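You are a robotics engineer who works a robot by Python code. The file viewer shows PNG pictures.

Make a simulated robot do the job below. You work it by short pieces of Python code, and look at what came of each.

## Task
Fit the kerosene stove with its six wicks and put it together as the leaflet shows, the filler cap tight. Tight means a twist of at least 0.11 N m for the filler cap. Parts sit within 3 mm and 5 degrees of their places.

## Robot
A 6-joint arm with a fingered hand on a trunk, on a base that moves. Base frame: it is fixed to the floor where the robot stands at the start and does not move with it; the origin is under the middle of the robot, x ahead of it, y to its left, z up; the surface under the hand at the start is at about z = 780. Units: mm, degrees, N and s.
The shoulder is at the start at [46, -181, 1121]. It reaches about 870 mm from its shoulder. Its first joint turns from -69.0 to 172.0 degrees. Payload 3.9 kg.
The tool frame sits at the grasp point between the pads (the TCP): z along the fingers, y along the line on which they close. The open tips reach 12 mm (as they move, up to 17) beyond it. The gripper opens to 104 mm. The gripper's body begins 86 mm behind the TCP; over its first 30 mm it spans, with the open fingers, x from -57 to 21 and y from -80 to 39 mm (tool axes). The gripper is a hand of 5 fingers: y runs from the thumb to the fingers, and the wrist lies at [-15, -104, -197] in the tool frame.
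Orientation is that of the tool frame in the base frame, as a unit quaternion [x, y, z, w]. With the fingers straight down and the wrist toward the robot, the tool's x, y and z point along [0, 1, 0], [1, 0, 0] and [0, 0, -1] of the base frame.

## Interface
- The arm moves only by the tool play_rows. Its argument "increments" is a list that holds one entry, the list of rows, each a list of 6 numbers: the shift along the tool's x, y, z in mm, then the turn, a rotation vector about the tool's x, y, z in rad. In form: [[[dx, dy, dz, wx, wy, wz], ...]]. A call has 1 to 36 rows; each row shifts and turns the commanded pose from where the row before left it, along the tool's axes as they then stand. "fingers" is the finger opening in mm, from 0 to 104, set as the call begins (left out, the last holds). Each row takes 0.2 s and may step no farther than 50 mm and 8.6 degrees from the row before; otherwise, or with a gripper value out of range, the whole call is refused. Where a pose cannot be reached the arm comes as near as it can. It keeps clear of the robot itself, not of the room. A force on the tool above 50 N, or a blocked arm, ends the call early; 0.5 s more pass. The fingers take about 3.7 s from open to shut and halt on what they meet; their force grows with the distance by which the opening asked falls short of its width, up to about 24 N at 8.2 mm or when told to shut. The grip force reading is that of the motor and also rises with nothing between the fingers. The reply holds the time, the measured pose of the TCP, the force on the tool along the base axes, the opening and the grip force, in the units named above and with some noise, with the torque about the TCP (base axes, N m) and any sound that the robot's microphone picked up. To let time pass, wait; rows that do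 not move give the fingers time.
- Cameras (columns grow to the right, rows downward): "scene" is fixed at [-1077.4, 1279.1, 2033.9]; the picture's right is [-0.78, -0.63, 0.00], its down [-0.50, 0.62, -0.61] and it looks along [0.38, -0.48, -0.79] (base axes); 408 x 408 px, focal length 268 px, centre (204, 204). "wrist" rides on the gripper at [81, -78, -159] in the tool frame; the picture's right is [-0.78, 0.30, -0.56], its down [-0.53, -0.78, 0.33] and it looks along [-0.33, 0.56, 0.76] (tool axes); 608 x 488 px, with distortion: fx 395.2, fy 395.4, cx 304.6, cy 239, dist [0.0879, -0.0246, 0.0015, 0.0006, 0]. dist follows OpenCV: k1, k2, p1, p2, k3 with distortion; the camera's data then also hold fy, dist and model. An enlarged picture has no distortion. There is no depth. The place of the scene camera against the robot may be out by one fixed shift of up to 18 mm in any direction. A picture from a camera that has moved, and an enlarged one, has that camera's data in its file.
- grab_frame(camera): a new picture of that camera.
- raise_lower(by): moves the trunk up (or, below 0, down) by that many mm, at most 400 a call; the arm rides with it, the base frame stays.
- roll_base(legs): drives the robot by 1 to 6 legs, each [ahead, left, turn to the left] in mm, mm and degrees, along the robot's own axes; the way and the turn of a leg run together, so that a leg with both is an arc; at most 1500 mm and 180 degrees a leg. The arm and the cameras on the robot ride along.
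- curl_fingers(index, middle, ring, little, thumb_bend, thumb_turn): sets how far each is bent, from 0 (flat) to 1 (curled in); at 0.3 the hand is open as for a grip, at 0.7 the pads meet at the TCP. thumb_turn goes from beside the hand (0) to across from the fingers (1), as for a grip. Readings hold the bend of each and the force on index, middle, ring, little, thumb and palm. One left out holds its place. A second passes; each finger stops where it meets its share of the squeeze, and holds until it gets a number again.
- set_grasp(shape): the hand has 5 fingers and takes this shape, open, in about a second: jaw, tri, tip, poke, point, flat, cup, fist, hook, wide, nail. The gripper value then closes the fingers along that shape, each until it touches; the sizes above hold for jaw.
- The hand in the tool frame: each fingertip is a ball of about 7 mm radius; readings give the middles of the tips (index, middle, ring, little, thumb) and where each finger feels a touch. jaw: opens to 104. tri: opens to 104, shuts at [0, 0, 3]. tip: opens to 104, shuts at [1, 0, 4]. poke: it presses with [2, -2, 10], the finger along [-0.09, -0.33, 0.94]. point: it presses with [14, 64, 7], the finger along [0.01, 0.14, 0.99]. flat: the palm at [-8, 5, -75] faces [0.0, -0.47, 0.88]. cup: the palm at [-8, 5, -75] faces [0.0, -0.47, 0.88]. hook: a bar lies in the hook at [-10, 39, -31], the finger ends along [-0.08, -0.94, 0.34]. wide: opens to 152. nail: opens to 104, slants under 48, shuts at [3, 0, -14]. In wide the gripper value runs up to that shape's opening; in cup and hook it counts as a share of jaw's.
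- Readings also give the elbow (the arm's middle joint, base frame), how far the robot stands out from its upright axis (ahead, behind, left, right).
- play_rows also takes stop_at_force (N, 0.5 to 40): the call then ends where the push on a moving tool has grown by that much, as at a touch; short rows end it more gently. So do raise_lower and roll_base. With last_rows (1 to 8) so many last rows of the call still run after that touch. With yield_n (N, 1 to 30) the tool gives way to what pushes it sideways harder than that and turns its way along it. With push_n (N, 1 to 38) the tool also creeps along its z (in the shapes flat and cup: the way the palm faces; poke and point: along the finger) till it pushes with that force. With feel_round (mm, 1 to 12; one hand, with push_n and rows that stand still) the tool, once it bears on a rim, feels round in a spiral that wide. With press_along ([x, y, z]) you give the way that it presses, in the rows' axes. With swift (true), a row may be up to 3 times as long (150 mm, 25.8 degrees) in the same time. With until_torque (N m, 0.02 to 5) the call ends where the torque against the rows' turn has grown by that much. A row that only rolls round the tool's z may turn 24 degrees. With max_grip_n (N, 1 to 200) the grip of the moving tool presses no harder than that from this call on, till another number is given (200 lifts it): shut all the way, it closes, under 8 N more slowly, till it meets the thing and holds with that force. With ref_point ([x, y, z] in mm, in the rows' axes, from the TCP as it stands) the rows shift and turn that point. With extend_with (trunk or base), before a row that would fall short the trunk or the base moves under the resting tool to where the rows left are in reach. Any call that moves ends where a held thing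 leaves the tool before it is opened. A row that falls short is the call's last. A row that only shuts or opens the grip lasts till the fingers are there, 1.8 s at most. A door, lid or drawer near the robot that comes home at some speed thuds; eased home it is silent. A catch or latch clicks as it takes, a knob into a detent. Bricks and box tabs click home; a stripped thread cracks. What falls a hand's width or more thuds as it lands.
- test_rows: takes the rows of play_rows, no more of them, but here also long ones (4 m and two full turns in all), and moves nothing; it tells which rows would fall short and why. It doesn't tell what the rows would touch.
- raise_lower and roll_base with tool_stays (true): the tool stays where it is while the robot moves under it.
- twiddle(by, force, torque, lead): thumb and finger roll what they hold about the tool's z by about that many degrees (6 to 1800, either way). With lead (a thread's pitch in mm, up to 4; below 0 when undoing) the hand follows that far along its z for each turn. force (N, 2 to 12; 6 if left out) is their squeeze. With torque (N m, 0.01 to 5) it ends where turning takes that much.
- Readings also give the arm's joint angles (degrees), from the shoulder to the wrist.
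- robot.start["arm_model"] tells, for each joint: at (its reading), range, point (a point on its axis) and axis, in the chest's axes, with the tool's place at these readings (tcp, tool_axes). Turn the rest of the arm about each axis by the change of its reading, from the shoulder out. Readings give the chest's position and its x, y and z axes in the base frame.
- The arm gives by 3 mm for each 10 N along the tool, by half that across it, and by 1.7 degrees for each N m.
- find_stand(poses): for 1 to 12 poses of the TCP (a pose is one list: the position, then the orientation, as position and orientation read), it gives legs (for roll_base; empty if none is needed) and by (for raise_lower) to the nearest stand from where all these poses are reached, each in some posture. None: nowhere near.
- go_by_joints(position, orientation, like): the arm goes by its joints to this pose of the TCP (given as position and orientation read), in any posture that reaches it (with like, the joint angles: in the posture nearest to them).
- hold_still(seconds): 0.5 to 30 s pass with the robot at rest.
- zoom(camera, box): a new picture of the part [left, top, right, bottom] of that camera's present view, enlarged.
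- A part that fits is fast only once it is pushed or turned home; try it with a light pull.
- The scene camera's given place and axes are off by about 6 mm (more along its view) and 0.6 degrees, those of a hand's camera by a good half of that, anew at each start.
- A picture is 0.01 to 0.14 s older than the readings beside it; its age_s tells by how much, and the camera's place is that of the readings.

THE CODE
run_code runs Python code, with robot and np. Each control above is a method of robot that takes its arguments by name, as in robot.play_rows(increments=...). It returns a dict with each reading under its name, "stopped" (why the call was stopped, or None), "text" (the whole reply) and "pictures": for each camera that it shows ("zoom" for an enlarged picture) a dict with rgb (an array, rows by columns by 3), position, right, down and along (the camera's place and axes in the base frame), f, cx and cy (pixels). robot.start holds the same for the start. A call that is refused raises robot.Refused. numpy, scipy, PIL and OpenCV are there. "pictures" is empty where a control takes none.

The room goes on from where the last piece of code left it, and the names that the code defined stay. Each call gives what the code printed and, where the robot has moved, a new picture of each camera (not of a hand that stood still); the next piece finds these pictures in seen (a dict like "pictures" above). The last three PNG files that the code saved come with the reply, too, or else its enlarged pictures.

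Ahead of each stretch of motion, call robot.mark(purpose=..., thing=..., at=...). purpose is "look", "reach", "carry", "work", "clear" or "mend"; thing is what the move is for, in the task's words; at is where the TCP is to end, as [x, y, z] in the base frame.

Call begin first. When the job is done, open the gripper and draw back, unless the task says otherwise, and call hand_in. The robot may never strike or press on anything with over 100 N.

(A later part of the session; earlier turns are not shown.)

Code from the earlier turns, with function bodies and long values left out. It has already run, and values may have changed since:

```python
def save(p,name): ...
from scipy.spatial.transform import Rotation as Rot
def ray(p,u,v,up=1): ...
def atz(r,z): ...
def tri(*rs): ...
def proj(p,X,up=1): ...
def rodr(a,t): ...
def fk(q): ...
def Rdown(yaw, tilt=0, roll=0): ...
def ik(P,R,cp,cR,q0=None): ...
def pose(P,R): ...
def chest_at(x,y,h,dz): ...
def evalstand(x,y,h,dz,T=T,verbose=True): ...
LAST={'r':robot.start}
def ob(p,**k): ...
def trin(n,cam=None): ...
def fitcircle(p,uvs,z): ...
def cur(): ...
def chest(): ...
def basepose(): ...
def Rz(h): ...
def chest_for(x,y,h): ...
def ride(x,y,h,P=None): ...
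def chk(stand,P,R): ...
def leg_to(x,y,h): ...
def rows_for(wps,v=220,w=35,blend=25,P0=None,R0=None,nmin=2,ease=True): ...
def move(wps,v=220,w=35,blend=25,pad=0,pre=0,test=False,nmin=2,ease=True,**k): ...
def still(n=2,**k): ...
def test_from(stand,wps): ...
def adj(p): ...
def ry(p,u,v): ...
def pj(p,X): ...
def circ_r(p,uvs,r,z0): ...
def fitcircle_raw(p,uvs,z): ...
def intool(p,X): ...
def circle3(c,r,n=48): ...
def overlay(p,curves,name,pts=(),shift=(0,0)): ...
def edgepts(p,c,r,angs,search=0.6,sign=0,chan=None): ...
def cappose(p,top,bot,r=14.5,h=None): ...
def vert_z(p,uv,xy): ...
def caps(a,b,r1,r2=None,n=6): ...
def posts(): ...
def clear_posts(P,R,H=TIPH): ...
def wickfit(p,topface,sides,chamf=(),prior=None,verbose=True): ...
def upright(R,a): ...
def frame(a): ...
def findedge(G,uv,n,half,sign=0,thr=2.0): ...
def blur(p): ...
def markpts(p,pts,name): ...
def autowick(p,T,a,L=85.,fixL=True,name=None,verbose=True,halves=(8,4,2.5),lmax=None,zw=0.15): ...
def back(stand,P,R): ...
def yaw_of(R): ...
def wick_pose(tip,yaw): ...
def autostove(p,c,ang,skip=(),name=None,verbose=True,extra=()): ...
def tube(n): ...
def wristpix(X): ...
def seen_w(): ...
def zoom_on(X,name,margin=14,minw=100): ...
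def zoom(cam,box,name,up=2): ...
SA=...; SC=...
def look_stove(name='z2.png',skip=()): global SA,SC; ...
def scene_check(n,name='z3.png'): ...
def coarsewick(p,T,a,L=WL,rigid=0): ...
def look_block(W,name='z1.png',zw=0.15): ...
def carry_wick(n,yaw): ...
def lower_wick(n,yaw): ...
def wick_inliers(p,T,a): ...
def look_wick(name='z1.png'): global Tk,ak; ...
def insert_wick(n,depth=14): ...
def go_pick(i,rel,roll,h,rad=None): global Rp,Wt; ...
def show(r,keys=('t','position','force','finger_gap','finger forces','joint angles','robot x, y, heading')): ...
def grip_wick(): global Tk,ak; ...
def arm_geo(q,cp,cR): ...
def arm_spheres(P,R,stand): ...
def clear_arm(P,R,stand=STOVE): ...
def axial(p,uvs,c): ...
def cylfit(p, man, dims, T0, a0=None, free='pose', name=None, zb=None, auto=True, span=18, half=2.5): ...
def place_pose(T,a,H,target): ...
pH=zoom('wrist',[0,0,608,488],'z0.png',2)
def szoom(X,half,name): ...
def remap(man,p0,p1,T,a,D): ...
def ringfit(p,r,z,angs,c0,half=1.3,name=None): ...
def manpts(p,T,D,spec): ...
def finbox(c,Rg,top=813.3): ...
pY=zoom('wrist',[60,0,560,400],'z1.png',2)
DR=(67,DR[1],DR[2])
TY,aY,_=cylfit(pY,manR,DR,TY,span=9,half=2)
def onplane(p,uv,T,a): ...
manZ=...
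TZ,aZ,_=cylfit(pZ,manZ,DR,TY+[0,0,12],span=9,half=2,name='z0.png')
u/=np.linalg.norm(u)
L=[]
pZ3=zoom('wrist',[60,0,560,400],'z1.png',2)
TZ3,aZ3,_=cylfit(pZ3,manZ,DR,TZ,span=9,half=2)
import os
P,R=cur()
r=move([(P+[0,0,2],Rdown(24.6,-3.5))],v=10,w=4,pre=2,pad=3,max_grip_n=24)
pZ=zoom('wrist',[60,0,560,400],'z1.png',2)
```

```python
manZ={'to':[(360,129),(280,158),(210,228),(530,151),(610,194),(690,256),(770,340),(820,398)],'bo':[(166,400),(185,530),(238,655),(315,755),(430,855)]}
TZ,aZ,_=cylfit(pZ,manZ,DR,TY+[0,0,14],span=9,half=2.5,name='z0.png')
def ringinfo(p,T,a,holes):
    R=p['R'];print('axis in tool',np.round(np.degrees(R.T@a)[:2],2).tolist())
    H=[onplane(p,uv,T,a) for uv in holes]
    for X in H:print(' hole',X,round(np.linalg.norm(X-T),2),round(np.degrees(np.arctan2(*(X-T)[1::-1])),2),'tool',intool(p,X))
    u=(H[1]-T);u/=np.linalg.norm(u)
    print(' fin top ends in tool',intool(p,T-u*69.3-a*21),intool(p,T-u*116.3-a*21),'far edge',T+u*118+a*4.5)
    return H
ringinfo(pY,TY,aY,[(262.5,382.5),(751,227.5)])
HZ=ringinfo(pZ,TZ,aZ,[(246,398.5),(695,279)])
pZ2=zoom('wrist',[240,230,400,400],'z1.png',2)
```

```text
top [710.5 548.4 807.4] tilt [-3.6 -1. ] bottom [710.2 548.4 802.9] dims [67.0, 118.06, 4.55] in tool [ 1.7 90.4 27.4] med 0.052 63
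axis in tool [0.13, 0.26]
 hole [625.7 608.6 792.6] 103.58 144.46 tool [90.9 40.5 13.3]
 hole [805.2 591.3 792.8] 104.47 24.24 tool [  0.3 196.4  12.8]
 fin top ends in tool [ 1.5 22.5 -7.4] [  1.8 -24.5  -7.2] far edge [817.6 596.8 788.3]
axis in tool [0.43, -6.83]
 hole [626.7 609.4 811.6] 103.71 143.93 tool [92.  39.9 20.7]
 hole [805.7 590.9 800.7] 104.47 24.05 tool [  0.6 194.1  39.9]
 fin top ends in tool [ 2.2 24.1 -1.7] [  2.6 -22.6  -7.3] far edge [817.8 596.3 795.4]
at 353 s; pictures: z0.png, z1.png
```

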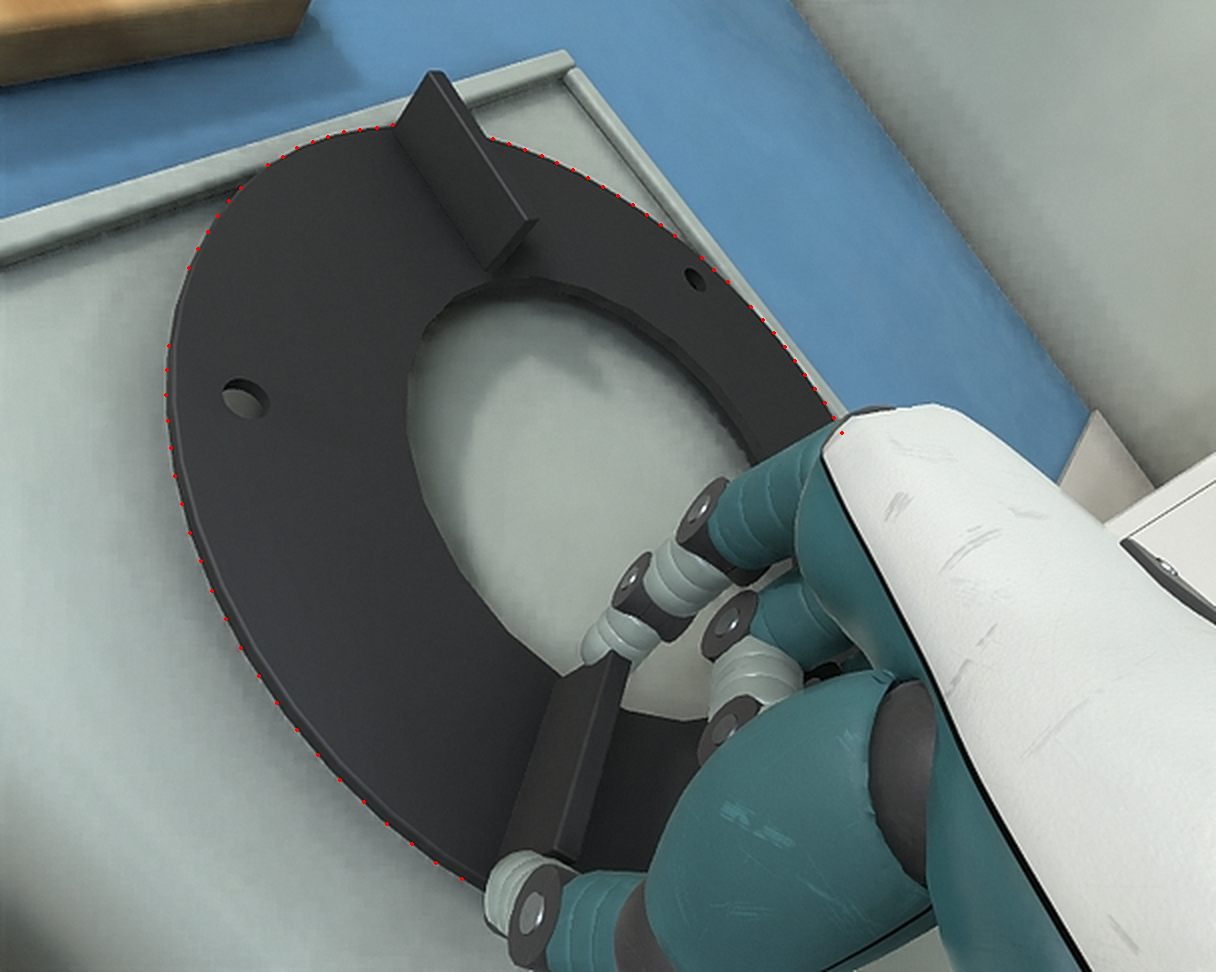

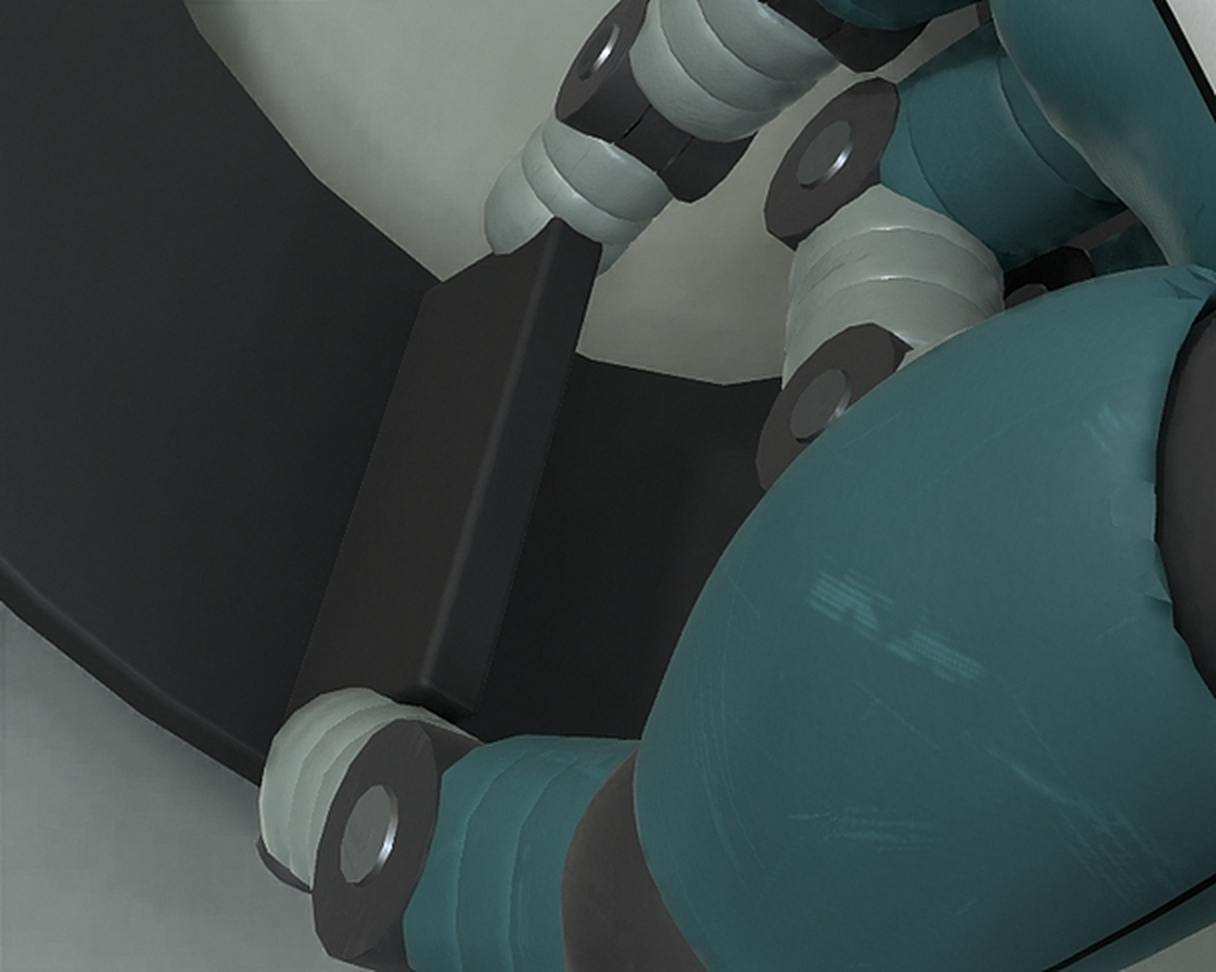

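```python
P,R=cur();Rl=upright(R,R.T@aZ)
r=move([(P+[0,0,14],Rl)],v=25,w=5,pad=2);print(r['fingertips'],r['torque'],r['grasp_force'])
pa=zoom('wrist',[60,0,560,400],'z1.png',2)
Ta,aa,_=cylfit(pa,manZ,DR,TZ+[0,0,20],span=9,half=4,name='z1.png')
Ha=ringinfo(pa,Ta,aa,[(246,398.5),(695,279)])
```

```text
stopped: None | t=354.8 position=[628.3, 508.2, 844.6] force=[0.2, -0.3, -2.7] finger_gap=39.2 finger forces=[23.3, 0.0, 0.0, 0.1, 23.2, 0.1] joint angles=[14.6, -1.1, 0.0, 88.6, -14.7, -60.4, 18.5] robot x, y, heading=[46.5, 343.4, 41.0]
   extra: {'mean force': [-0.09, 0.27, -3.42], 'touch': [[0.8, 24.2, 4.1], None, None, None, [0.8, -24.7, 3.3]]}
[[1.0, 28.1, 5.2], [-7.6, -3.6, -57.8], [-25.1, -4.9, -65.8], [-36.7, -4.0, -70.2], [1.2, -28.4, 2.5]] [-0.09, 0.29, -0.02] 23.7
top [712.2 548.6 827.2] tilt [-0.4  0.2] bottom [712.1 548.7 822.6] dims [67.0, 118.06, 4.55] in tool [ 2.  90.3 28.6] med 0.051 65
axis in tool [0.73, -7.19]
 hole [628.6 609.4 827.8] 103.33 143.99 tool [92.  40.1 21.1]
 hole [811.  591.4 826.7] 107.7 23.39 tool [ -0.3 197.1  42.1]
 fin top ends in tool [ 3.2 24.2 -1. ] [  4.2 -22.4  -6.9] far edge [820.5 595.5 822.1]
at 355 s; pictures: scene, wrist, z1.png
```

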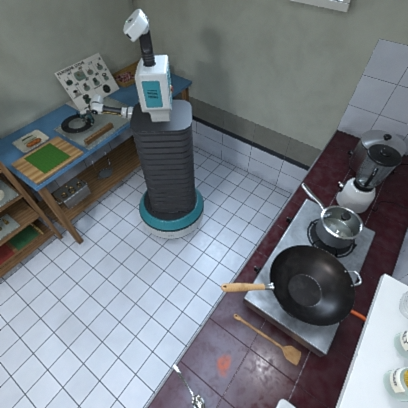

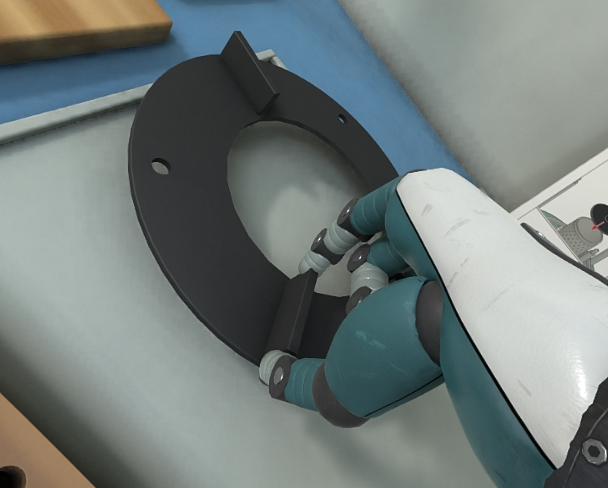

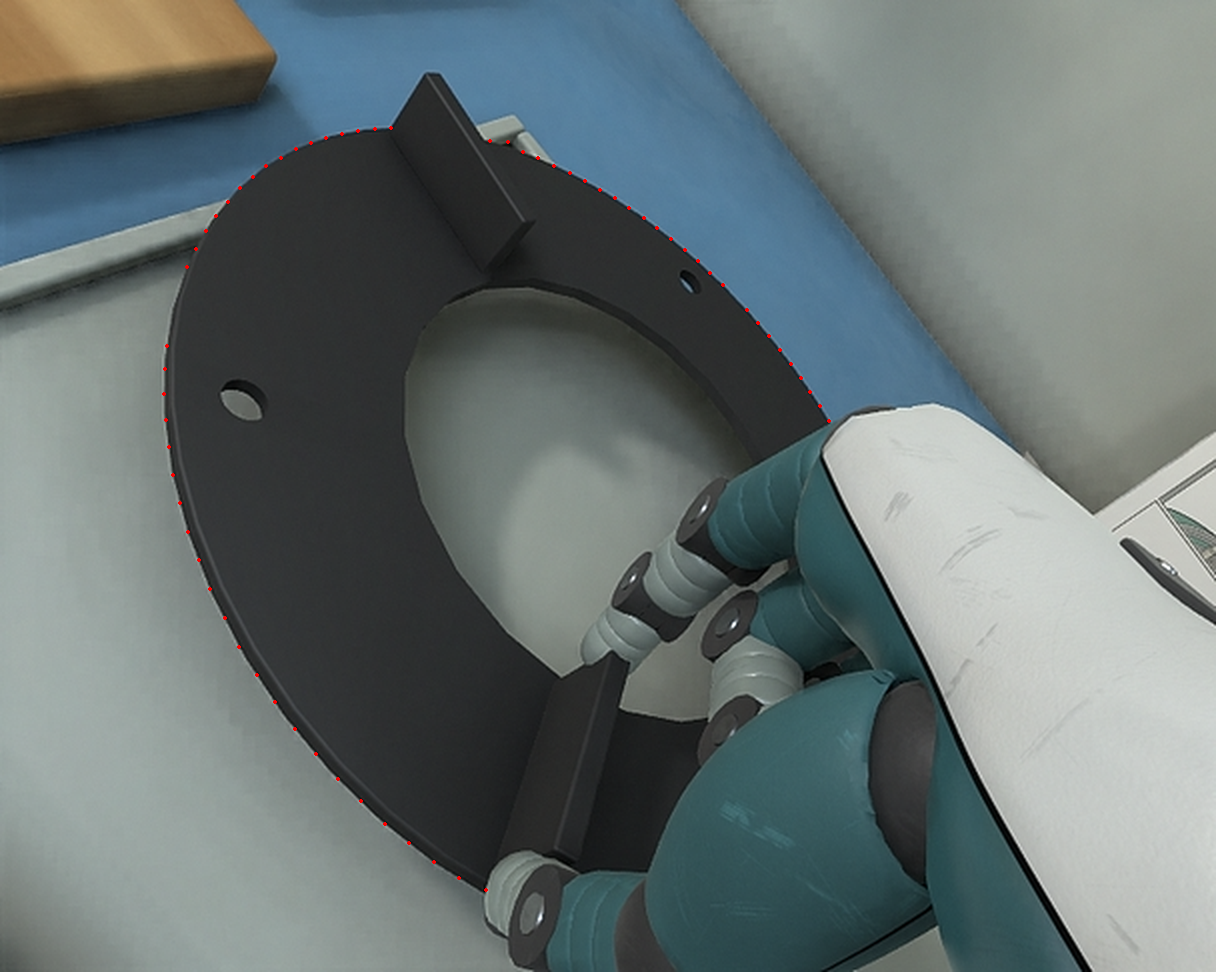

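```python
pa2=zoom('wrist',[240,230,400,400],'z2.png',2)
r=show(robot.hold_still(seconds=2));print(r['torque'])
pb=zoom('wrist',[60,0,560,400],'z1.png',2)
Tb,ab,_=cylfit(pb,manZ,DR,Ta,span=9,half=5,name='z1.png')
Hb=ringinfo(pb,Tb,ab,[(244,400),(690,281.5)])
pb2=zoom('wrist',[240,230,400,400],'z3.png',2)
```

```text
stopped: None | t=356.8 position=[628.2, 508.1, 844.5] force=[0.0, -0.6, -2.9] finger_gap=39.2 finger forces=[23.3, 0.0, 0.0, 0.0, 23.2, 0.0] joint angles=[14.6, -1.1, 0.0, 88.6, -14.7, -60.5, 18.5] robot x, y, heading=[46.5, 343.4, 41.0]
   extra: {'mean force': [-0.02, 0.05, -3.21], 'touch': [[1.0, 23.6, 3.7], None, None, None, [1.5, -24.1, 2.8]]}
[-0.13, 0.27, -0.03]
top [712.  548.6 827.1] tilt [-0.5  0.3] bottom [711.9 548.6 822.6] dims [67.0, 118.06, 4.55] in tool [ 2.  90.2 28.4] med 0.046 66
axis in tool [0.83, -7.18]
 hole [627.6 609.1 828.2] 103.82 144.37 tool [92.1 39.3 20.7]
 hole [806.7 591.2 826.6] 103.95 24.24 tool [  1.4 193.4  41.5]
 fin top ends in tool [ 2.2 24.1 -1.1] [  2.4 -22.5  -7. ] far edge [819.5 597.  822. ]
at 357 s; pictures: scene, wrist, z2.png, z1.png, z3.png
```

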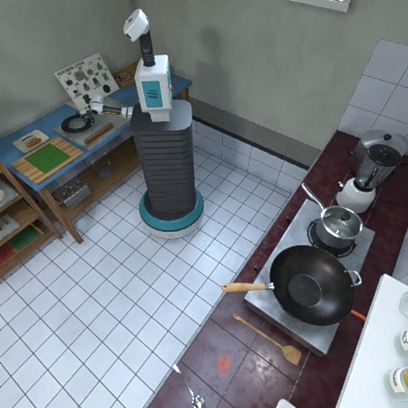

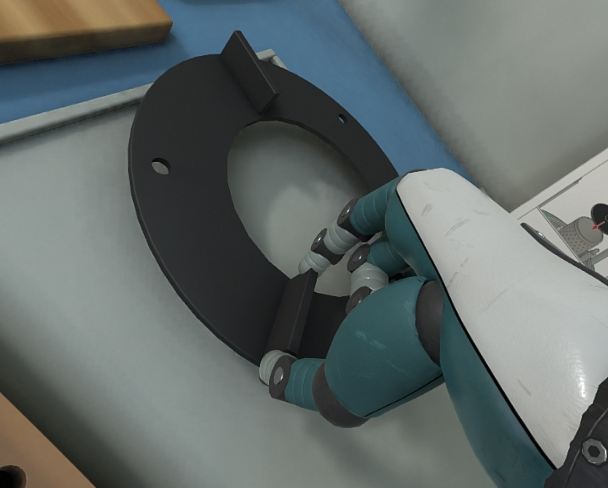

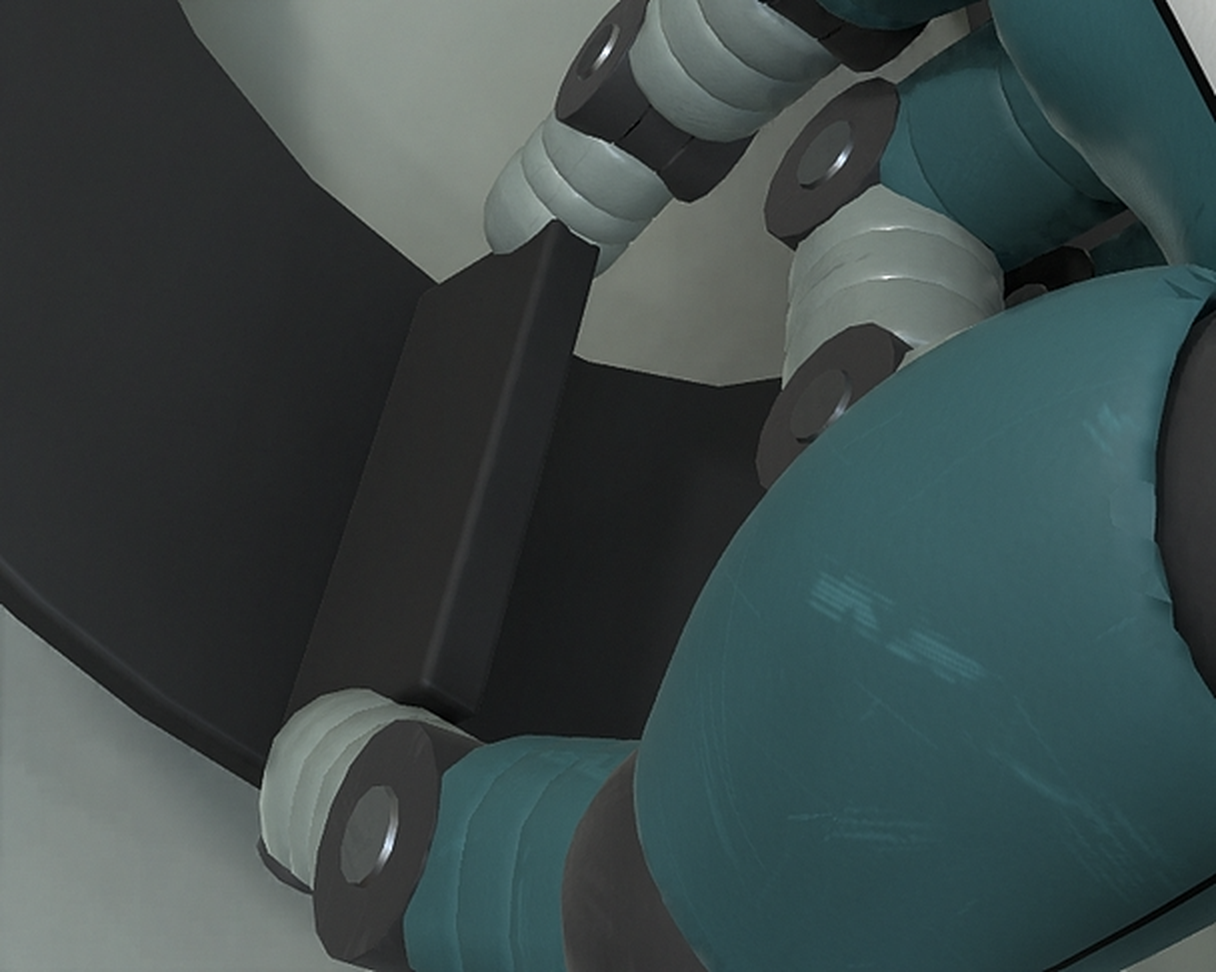

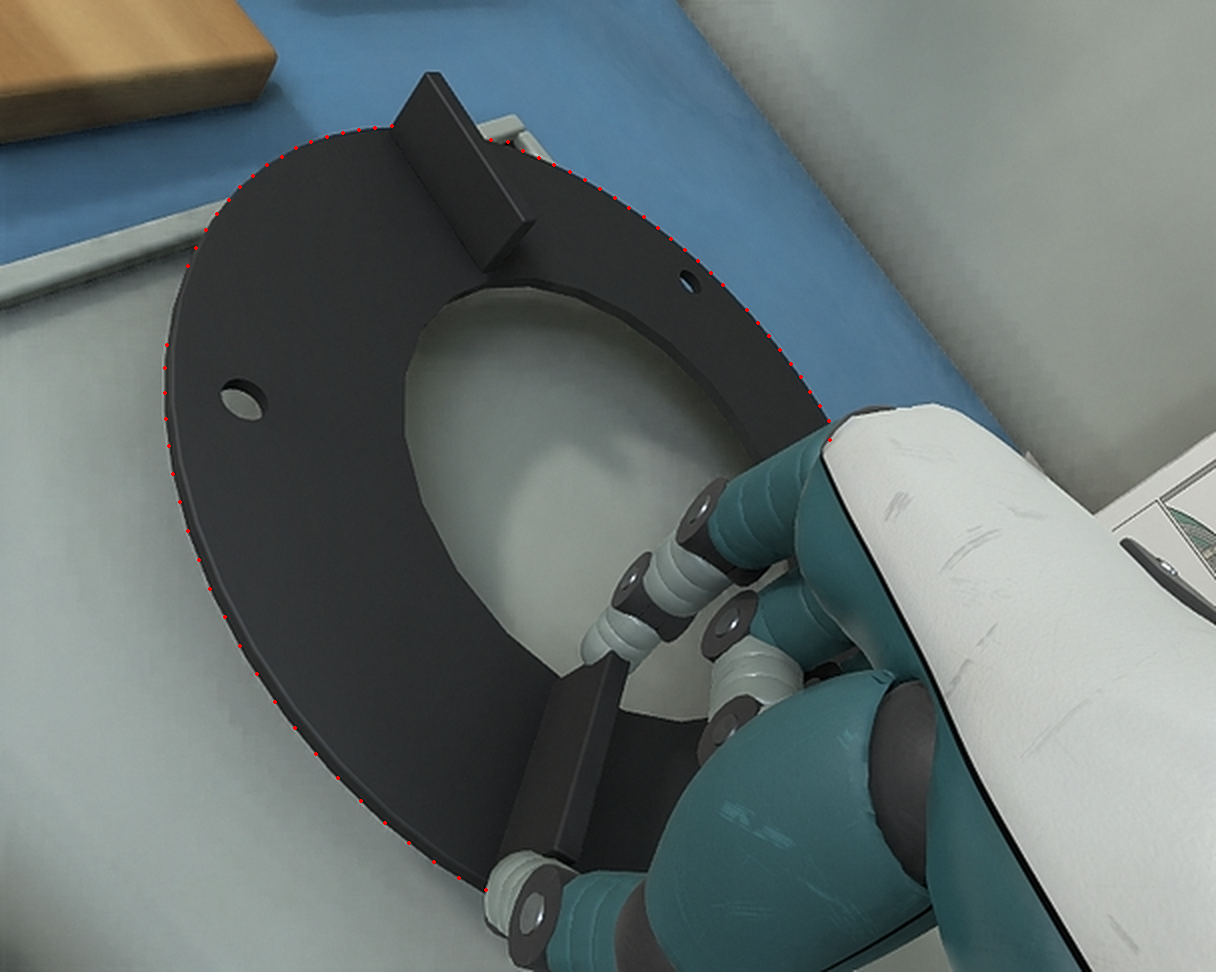

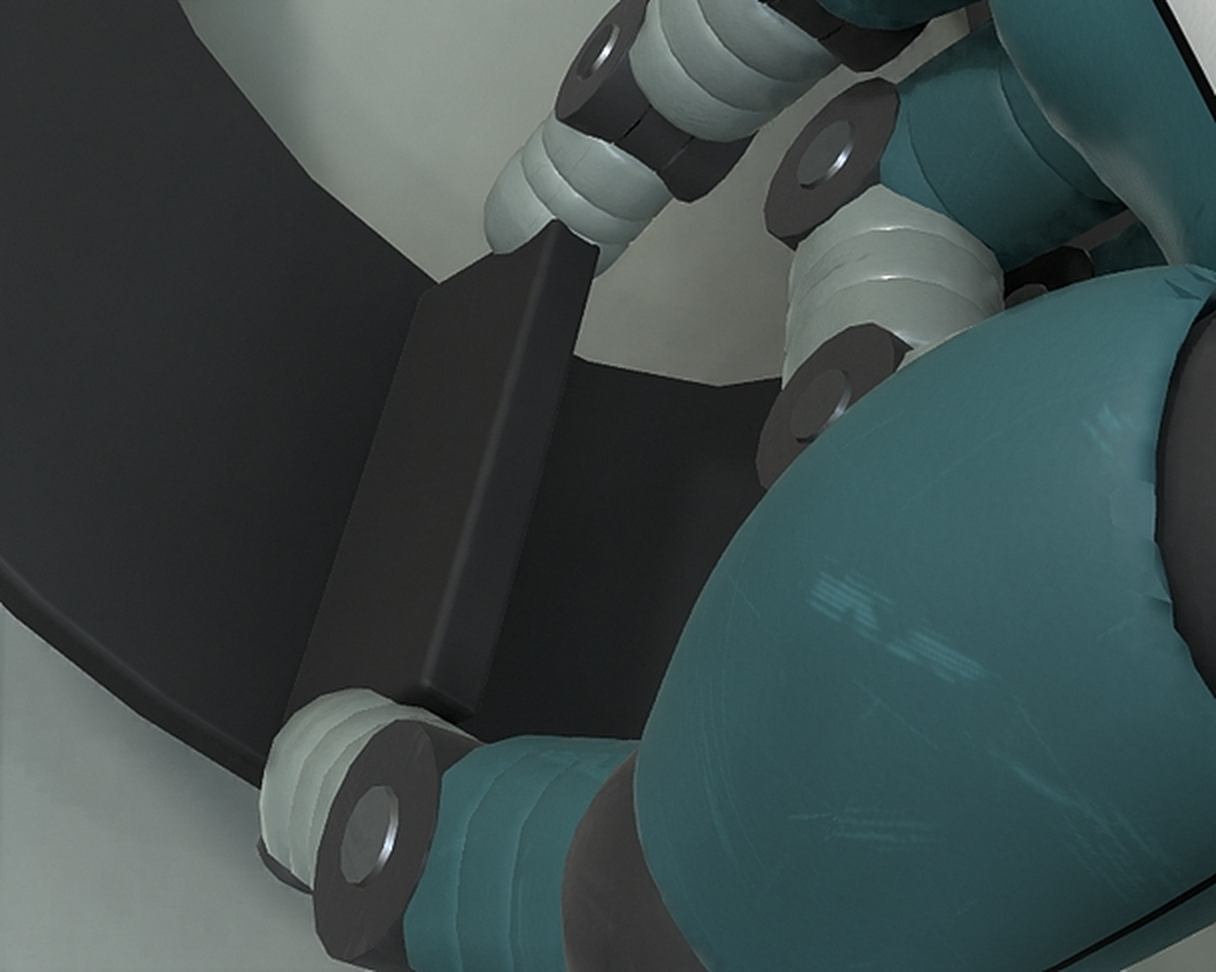

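```python
pl=zoom('scene',[52,50,122,116],'z2.png',2.5);os.remove('z2.png')
print('leaflet top-left',tri(ry(pH,1078,148),ry(pl,36,371)),'bottom-left',tri(ry(pH,602,385),ry(pl,412,922)),'bottom-right',atz(ry(pl,979,592),778))
ST=(35,-5,5)
P,R=cur();Rl=upright(R,R.T@ab);Ct=R.T@(Tb-P);ut=R.T@(Hb[1]-Tb)
yr=np.degrees(np.arctan2(*(Rl@ut)[1::-1]));Rs=Rz(SA-yr)@Rl
Ps=np.array([691.3,-230.4,1018.])-Rs@Ct;print(Ps)
Pc,Rc=back(ST,Ps,Rs)
chk(ST,Ps,Rs);chk(ST,Ps-[0,0,50],Rs)
robot.mark(purpose='carry',thing='pot ring',at=[float(Ps[0]),float(Ps[1]),990.])
rows=rows_for([(Pc,Rc)],v=70,w=8);print(np.round(np.linalg.norm(np.array(rows)[:,:3],axis=1),1))
```

```text
leaflet top-left (array([1041.7,  426.3, 1042.3]), [0.2145544494165053, 0.21455444941665966]) bottom-left (array([890.9, 419.6, 782.7]), [1.2663811244971168, 1.2663811244970051]) bottom-right [919.7  -6.3 778. ]
[ 598.5 -237.7 1034.9]
(35, -5, 5) [ 598.5 -237.7 1034.9] q [ 27.   10.6 110.4   8.2 -92.4   4.3] err 0.0 elbow [ 236.5 -231.  1014.3]
(35, -5, 5) [ 598.5 -237.7  984.9] q [ 21.7  10.  107.4   7.4 -84.2   3.8] err 0.0 elbow [ 210.5 -229.8  999.3]
[ 5.3 10.7 13.3 13.3 13.3 13.3 13.3 13.3 13.3 13.3 13.3 13.3 13.3 13.3 10.7  5.3]
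at 357 s; pictures: 525_zoom.png
```

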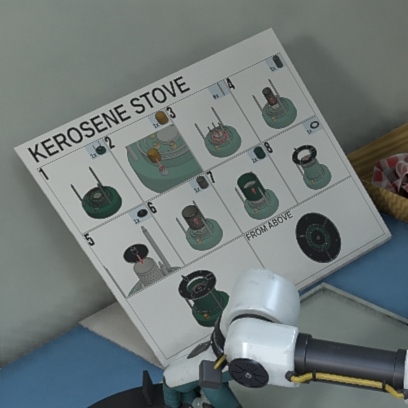

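```python
def smooth(P1,R1,n,pad=0,**k):
    P0,R0=cur();w=np.sin(np.pi*(np.arange(n)+.5)/n);s=np.r_[0,np.cumsum(w)/w.sum()];rv=Rot.from_matrix(R0.T@R1).as_rotvec()
    Ps_=[P0+(np.array(P1)-P0)*t for t in s];Rs_=[R0@Rot.from_rotvec(rv*t).as_matrix() for t in s]
    rows=[[float(x) for x in np.r_[Rs_[i].T@(Ps_[i+1]-Ps_[i]),Rot.from_matrix(Rs_[i].T@Rs_[i+1]).as_rotvec()]] for i in range(n)]
    return show(robot.play_rows(increments=[rows+[[0.]*6]*pad],**k))
r=smooth(Pc,Rc,14);print(r['torque'])
pc=zoom('wrist',[60,0,560,400],'z1.png',2)
Tc,ac,_=cylfit(pc,manZ,DR,cur()[0]+cur()[1]@Ct,span=9,half=5,name='z1.png')
Hc=ringinfo(pc,Tc,ac,[(244,400),(690,281.5)])
```

```text
stopped: None | t=360.0 position=[638.3, 485.1, 1034.5] force=[-0.1, 0.7, -3.6] finger_gap=39.2 finger forces=[23.5, 0.0, 0.0, 0.0, 23.5, 0.1] joint angles=[26.6, 10.4, 0.0, 111.5, 7.8, -92.9, 4.5] robot x, y, heading=[46.4, 343.4, 41.0]
   extra: {'touch': [[1.4, 23.3, 4.3], None, None, None, [1.6, -23.6, 3.2]]}
[-0.2, 0.21, 0.0]
top [ 709.1  545.5 1016.5] tilt [-0.1 -0.6] bottom [ 709.1  545.5 1012. ] dims [67.0, 118.06, 4.55] in tool [ 2.4 90.  29.6] med 0.057 65
axis in tool [0.47, -7.71]
 hole [ 613.4  583.3 1016.3] 102.93 158.43 tool [92.2 40.2 22.1]
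 hole [ 794.2  611.9 1015.7] 107.92 37.97 tool [  0.3 197.   44.1]
 fin top ends in tool [ 3.7 24.2 -0.6] [  4.6 -22.3  -6.9] far edge [ 802.1  618.1 1011.1]
at 360 s; pictures: scene, wrist, z1.png
```

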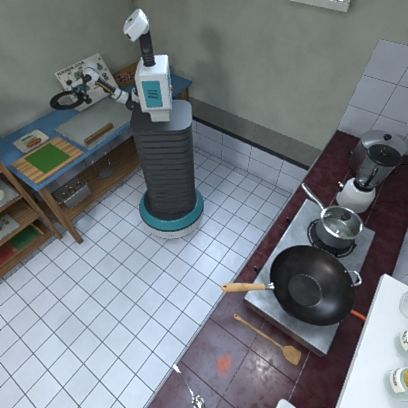

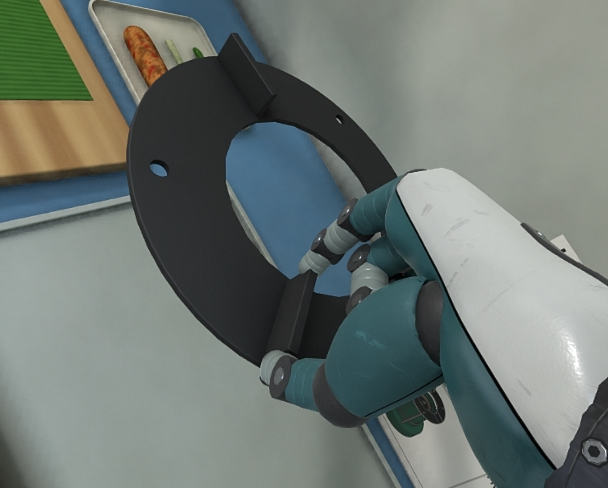

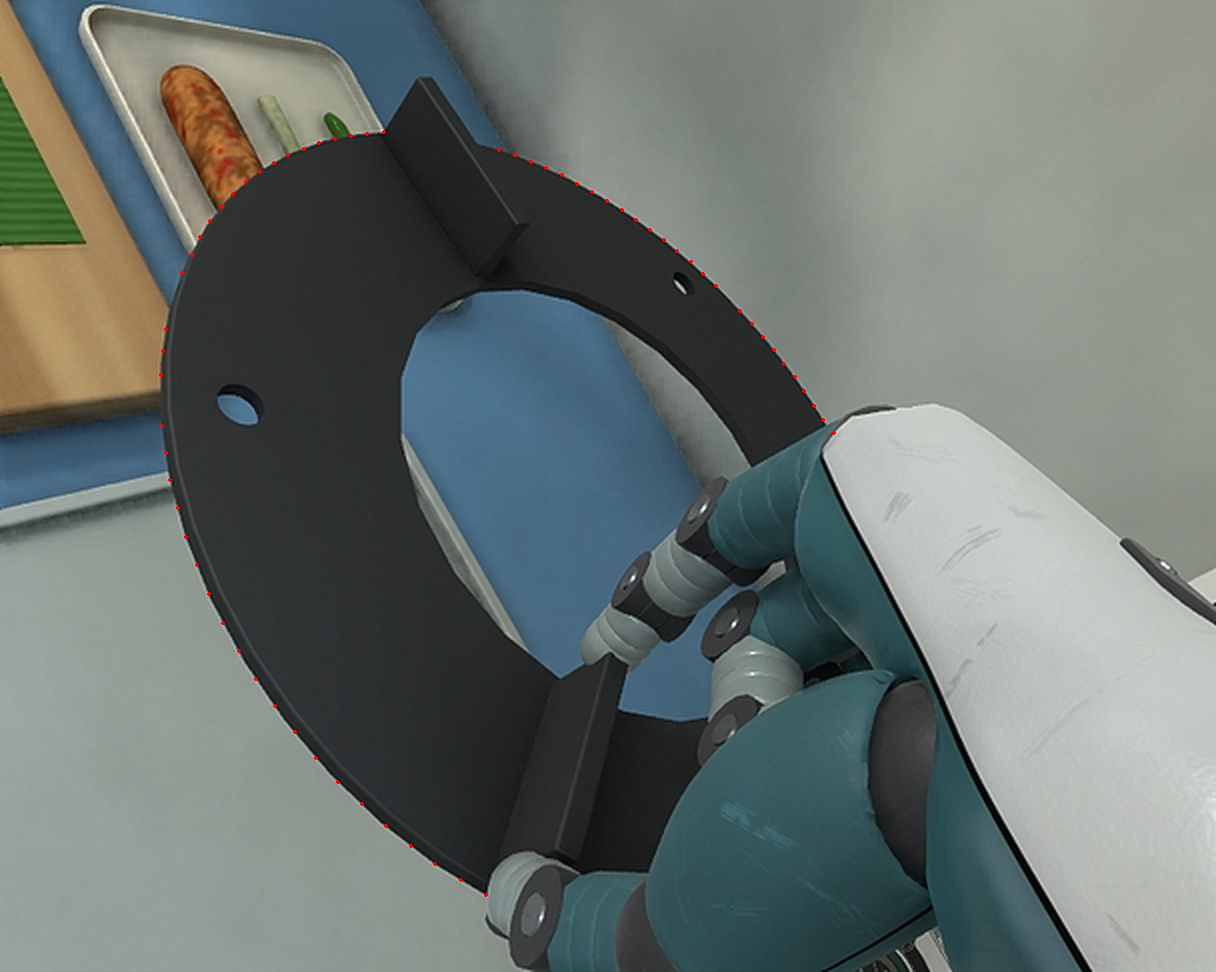

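```python
r=show(robot.roll_base(legs=[leg_to(*ST)],stop_at_force=15));print(r['torque'])
pd_=zoom('wrist',[60,0,560,400],'z0.png',2)
pe=zoom('wrist',[70,40,420,320],'z1.png',2)
p=szoom((SC[0],SC[1],990),18,'z2.png')
```

```text
stopped: None | t=367.6 position=[596.4, -241.7, 1035.3] force=[1.1, -0.4, -2.3] finger_gap=38.1 finger forces=[23.7, 0.0, 0.1, 0.0, 23.8, 0.1] joint angles=[26.6, 10.4, 0.0, 111.4, 7.8, -92.9, 4.6] robot x, y, heading=[34.1, -1.0, 4.5]
   extra: {'touch': [[-1.4, 24.1, 2.4], None, None, None, [1.1, -24.9, 3.5]]}
[-0.01, 0.3, -0.02]
at 368 s; pictures: scene, wrist, z0.png, z1.png, z2.png
```

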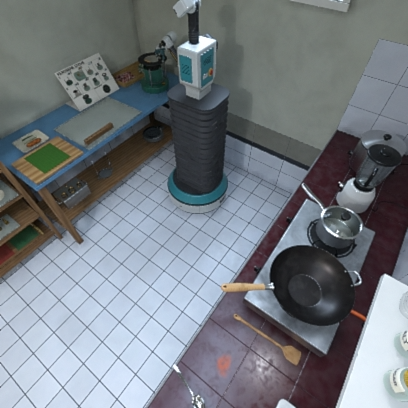

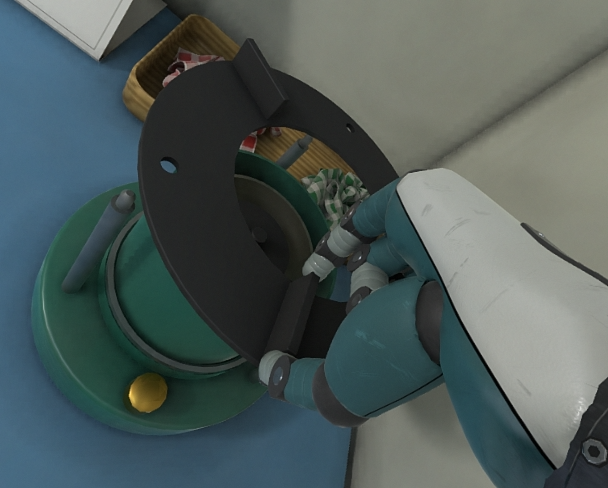

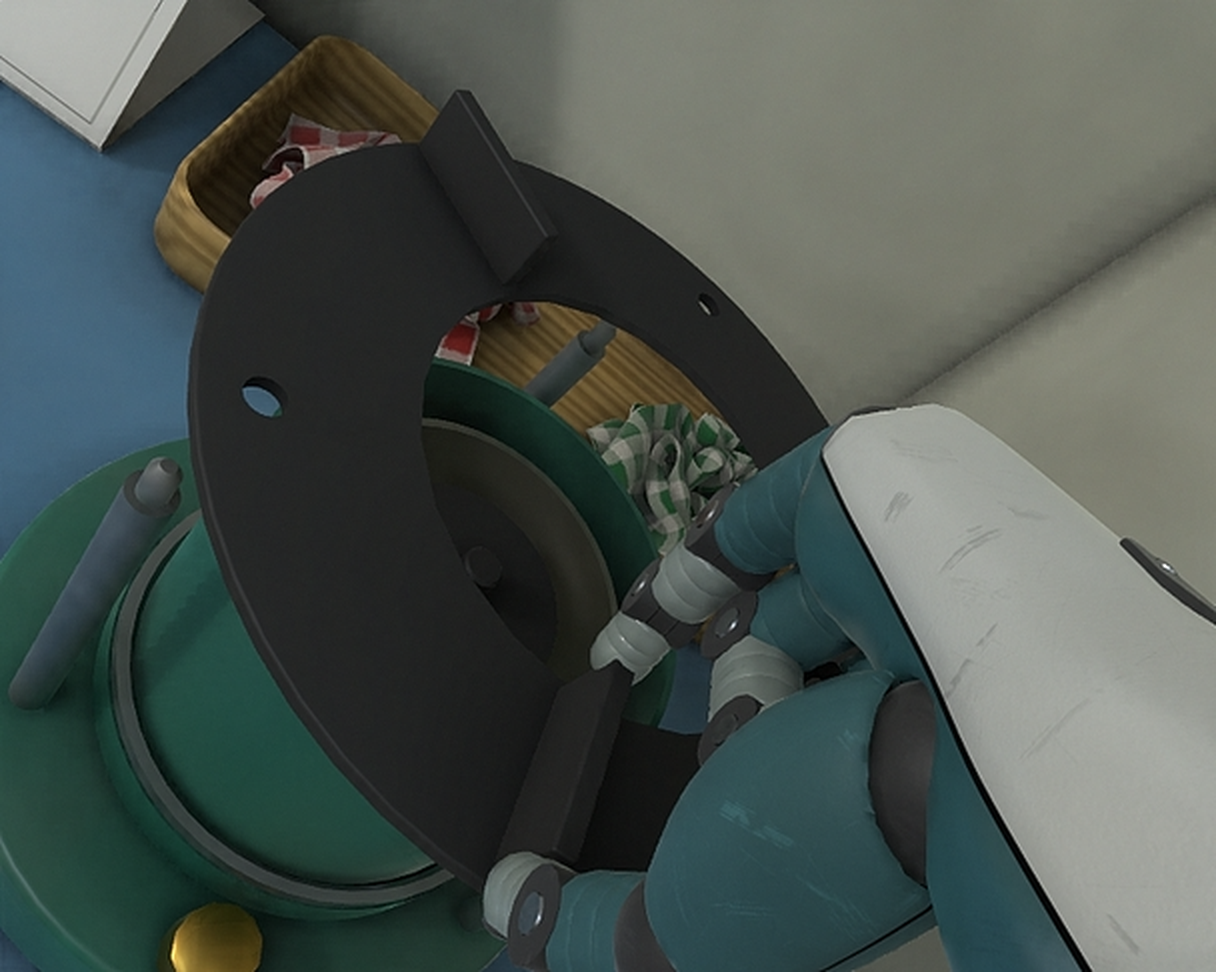

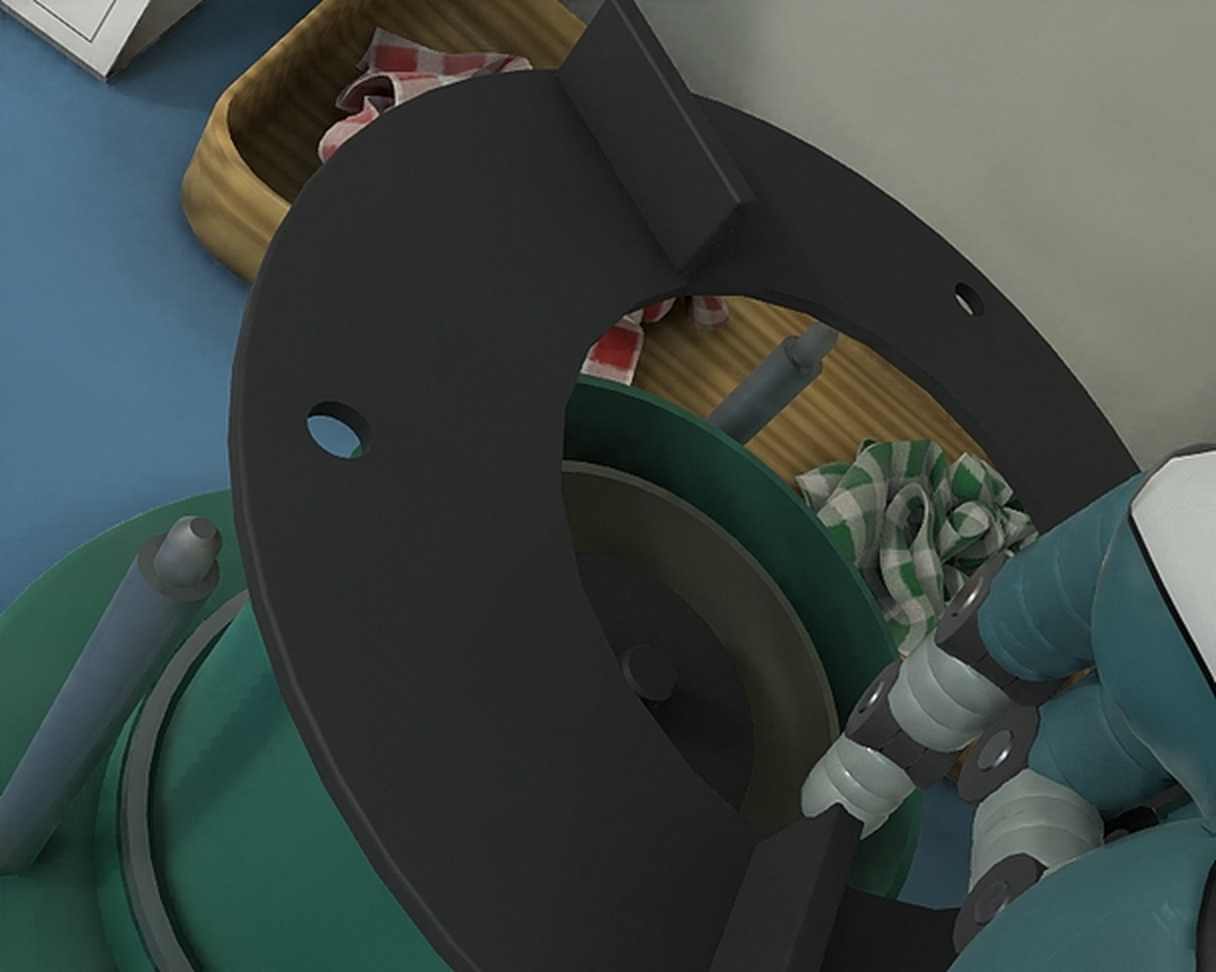

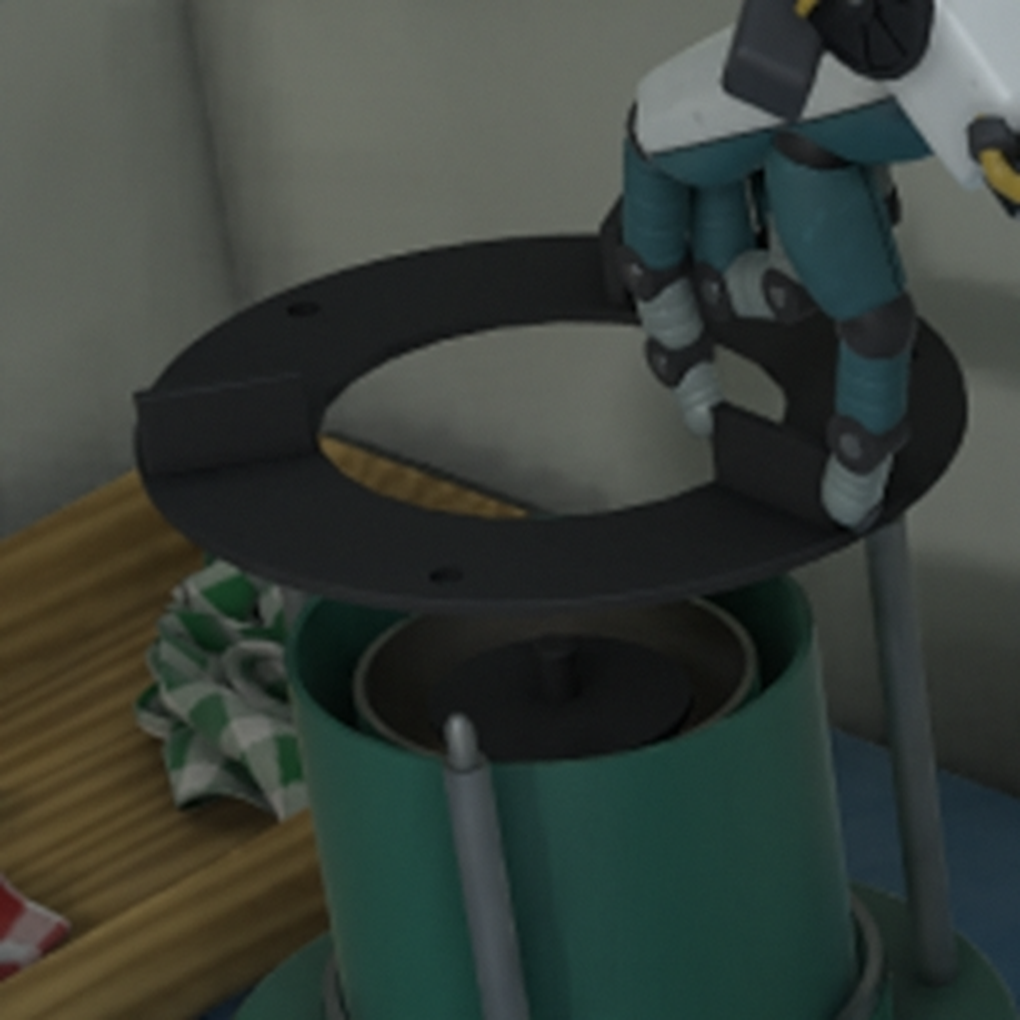

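```python
manD={'to':[(390,145),(310,170),(240,232),(550,172),(620,210),(690,264),(760,336),(815,404)],'bo':[(188,400),(207,530),(258,655),(335,765),(430,855)]}
Td,ad,_=cylfit(pd_,manD,DR,cur()[0]+cur()[1]@Ct,span=9,half=2.5)
Hd=ringinfo(pe,Td,ad,[(339,430),(969.5,298.5)])
print(LAST['r']['fingertips'])
c2,r2=ringfit(pd_,80,856.6,np.arange(100,225,3),np.array([691.3,-230.4,0]),half=1.5)
print('green rim',fitcircle(pe,[(590,376),(660,398),(740,445),(810,515),(865,590),(895,655)],954.7))
for zs in (964,966,968,970,972):
    A=atz(ry(pe,179,567),zs);B=atz(ry(pe,802,355),zs)
    print(zs,A,B,round(np.linalg.norm(A-B)/3**.5,2),[(round(np.linalg.norm((X-c2)[:2]),2),round(np.degrees(np.arctan2(*(X-c2)[1::-1])),2)) for X in (A,B)],vert_z(pe,(202,529),A[:2]))
pf=zoom('wrist',[240,230,400,400],'z3.png',2)
```

```text
top [ 689.  -241.  1017.8] tilt [-0.2  0.5] bottom [ 689.  -240.9 1013.2] dims [67.0, 118.06, 4.55] in tool [-3.3 89.5 29.3] med 0.053 64
axis in tool [1.27, -7.55]
 hole [ 637.8 -150.7 1018.8] 103.78 119.58 tool [89.2 43.2 21.1]
 hole [ 793.6 -241.9 1017.3] 104.56 -0.52 tool [ -9.1 193.   43.2]
 fin top ends in tool [ 0.  23.7 -0.7] [  2.6 -22.8  -7. ] far edge [ 807.  -242.  1012.8]
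[[-1.2, 26.6, 3.9], [-7.6, -3.6, -57.8], [-25.1, -4.9, -65.8], [-36.7, -4.0, -70.2], [2.5, -29.2, 3.5]]
ring [ 692.4 -229.6  856.6] 80.33 0.059 42
green rim (array([ 694.4, -228.1]), np.float64(76.68), 0.42)
964 [ 638.9 -141.6  964. ] [ 806.5 -225.8  964. ] 108.27 [(np.float64(102.95), np.float64(121.3)), (np.float64(114.15), np.float64(1.9))] [ 638.9 -141.6  977.1]
966 [ 637.6 -141.8  966. ] [ 803.6 -225.2  966. ] 107.29 [(np.float64(103.5), np.float64(121.98)), (np.float64(111.32), np.float64(2.25))] [ 637.6 -141.8  979. ]
968 [ 636.2 -142.   968. ] [ 800.8 -224.6  968. ] 106.3 [(np.float64(104.06), np.float64(122.65)), (np.float64(108.49), np.float64(2.62))] [ 636.2 -142.   980.9]
970 [ 634.9 -142.2  970. ] [ 797.9 -224.   970. ] 105.32 [(np.float64(104.64), np.float64(123.32)), (np.float64(105.67), np.float64(3.01))] [ 634.9 -142.1  982.7]
972 [ 633.6 -142.3  972. ] [ 795.  -223.5  972. ] 104.33 [(np.float64(105.24), np.float64(123.98)), (np.float64(102.85), np.float64(3.43))] [ 633.6 -142.3  984.6]
at 368 s; pictures: z3.png
```

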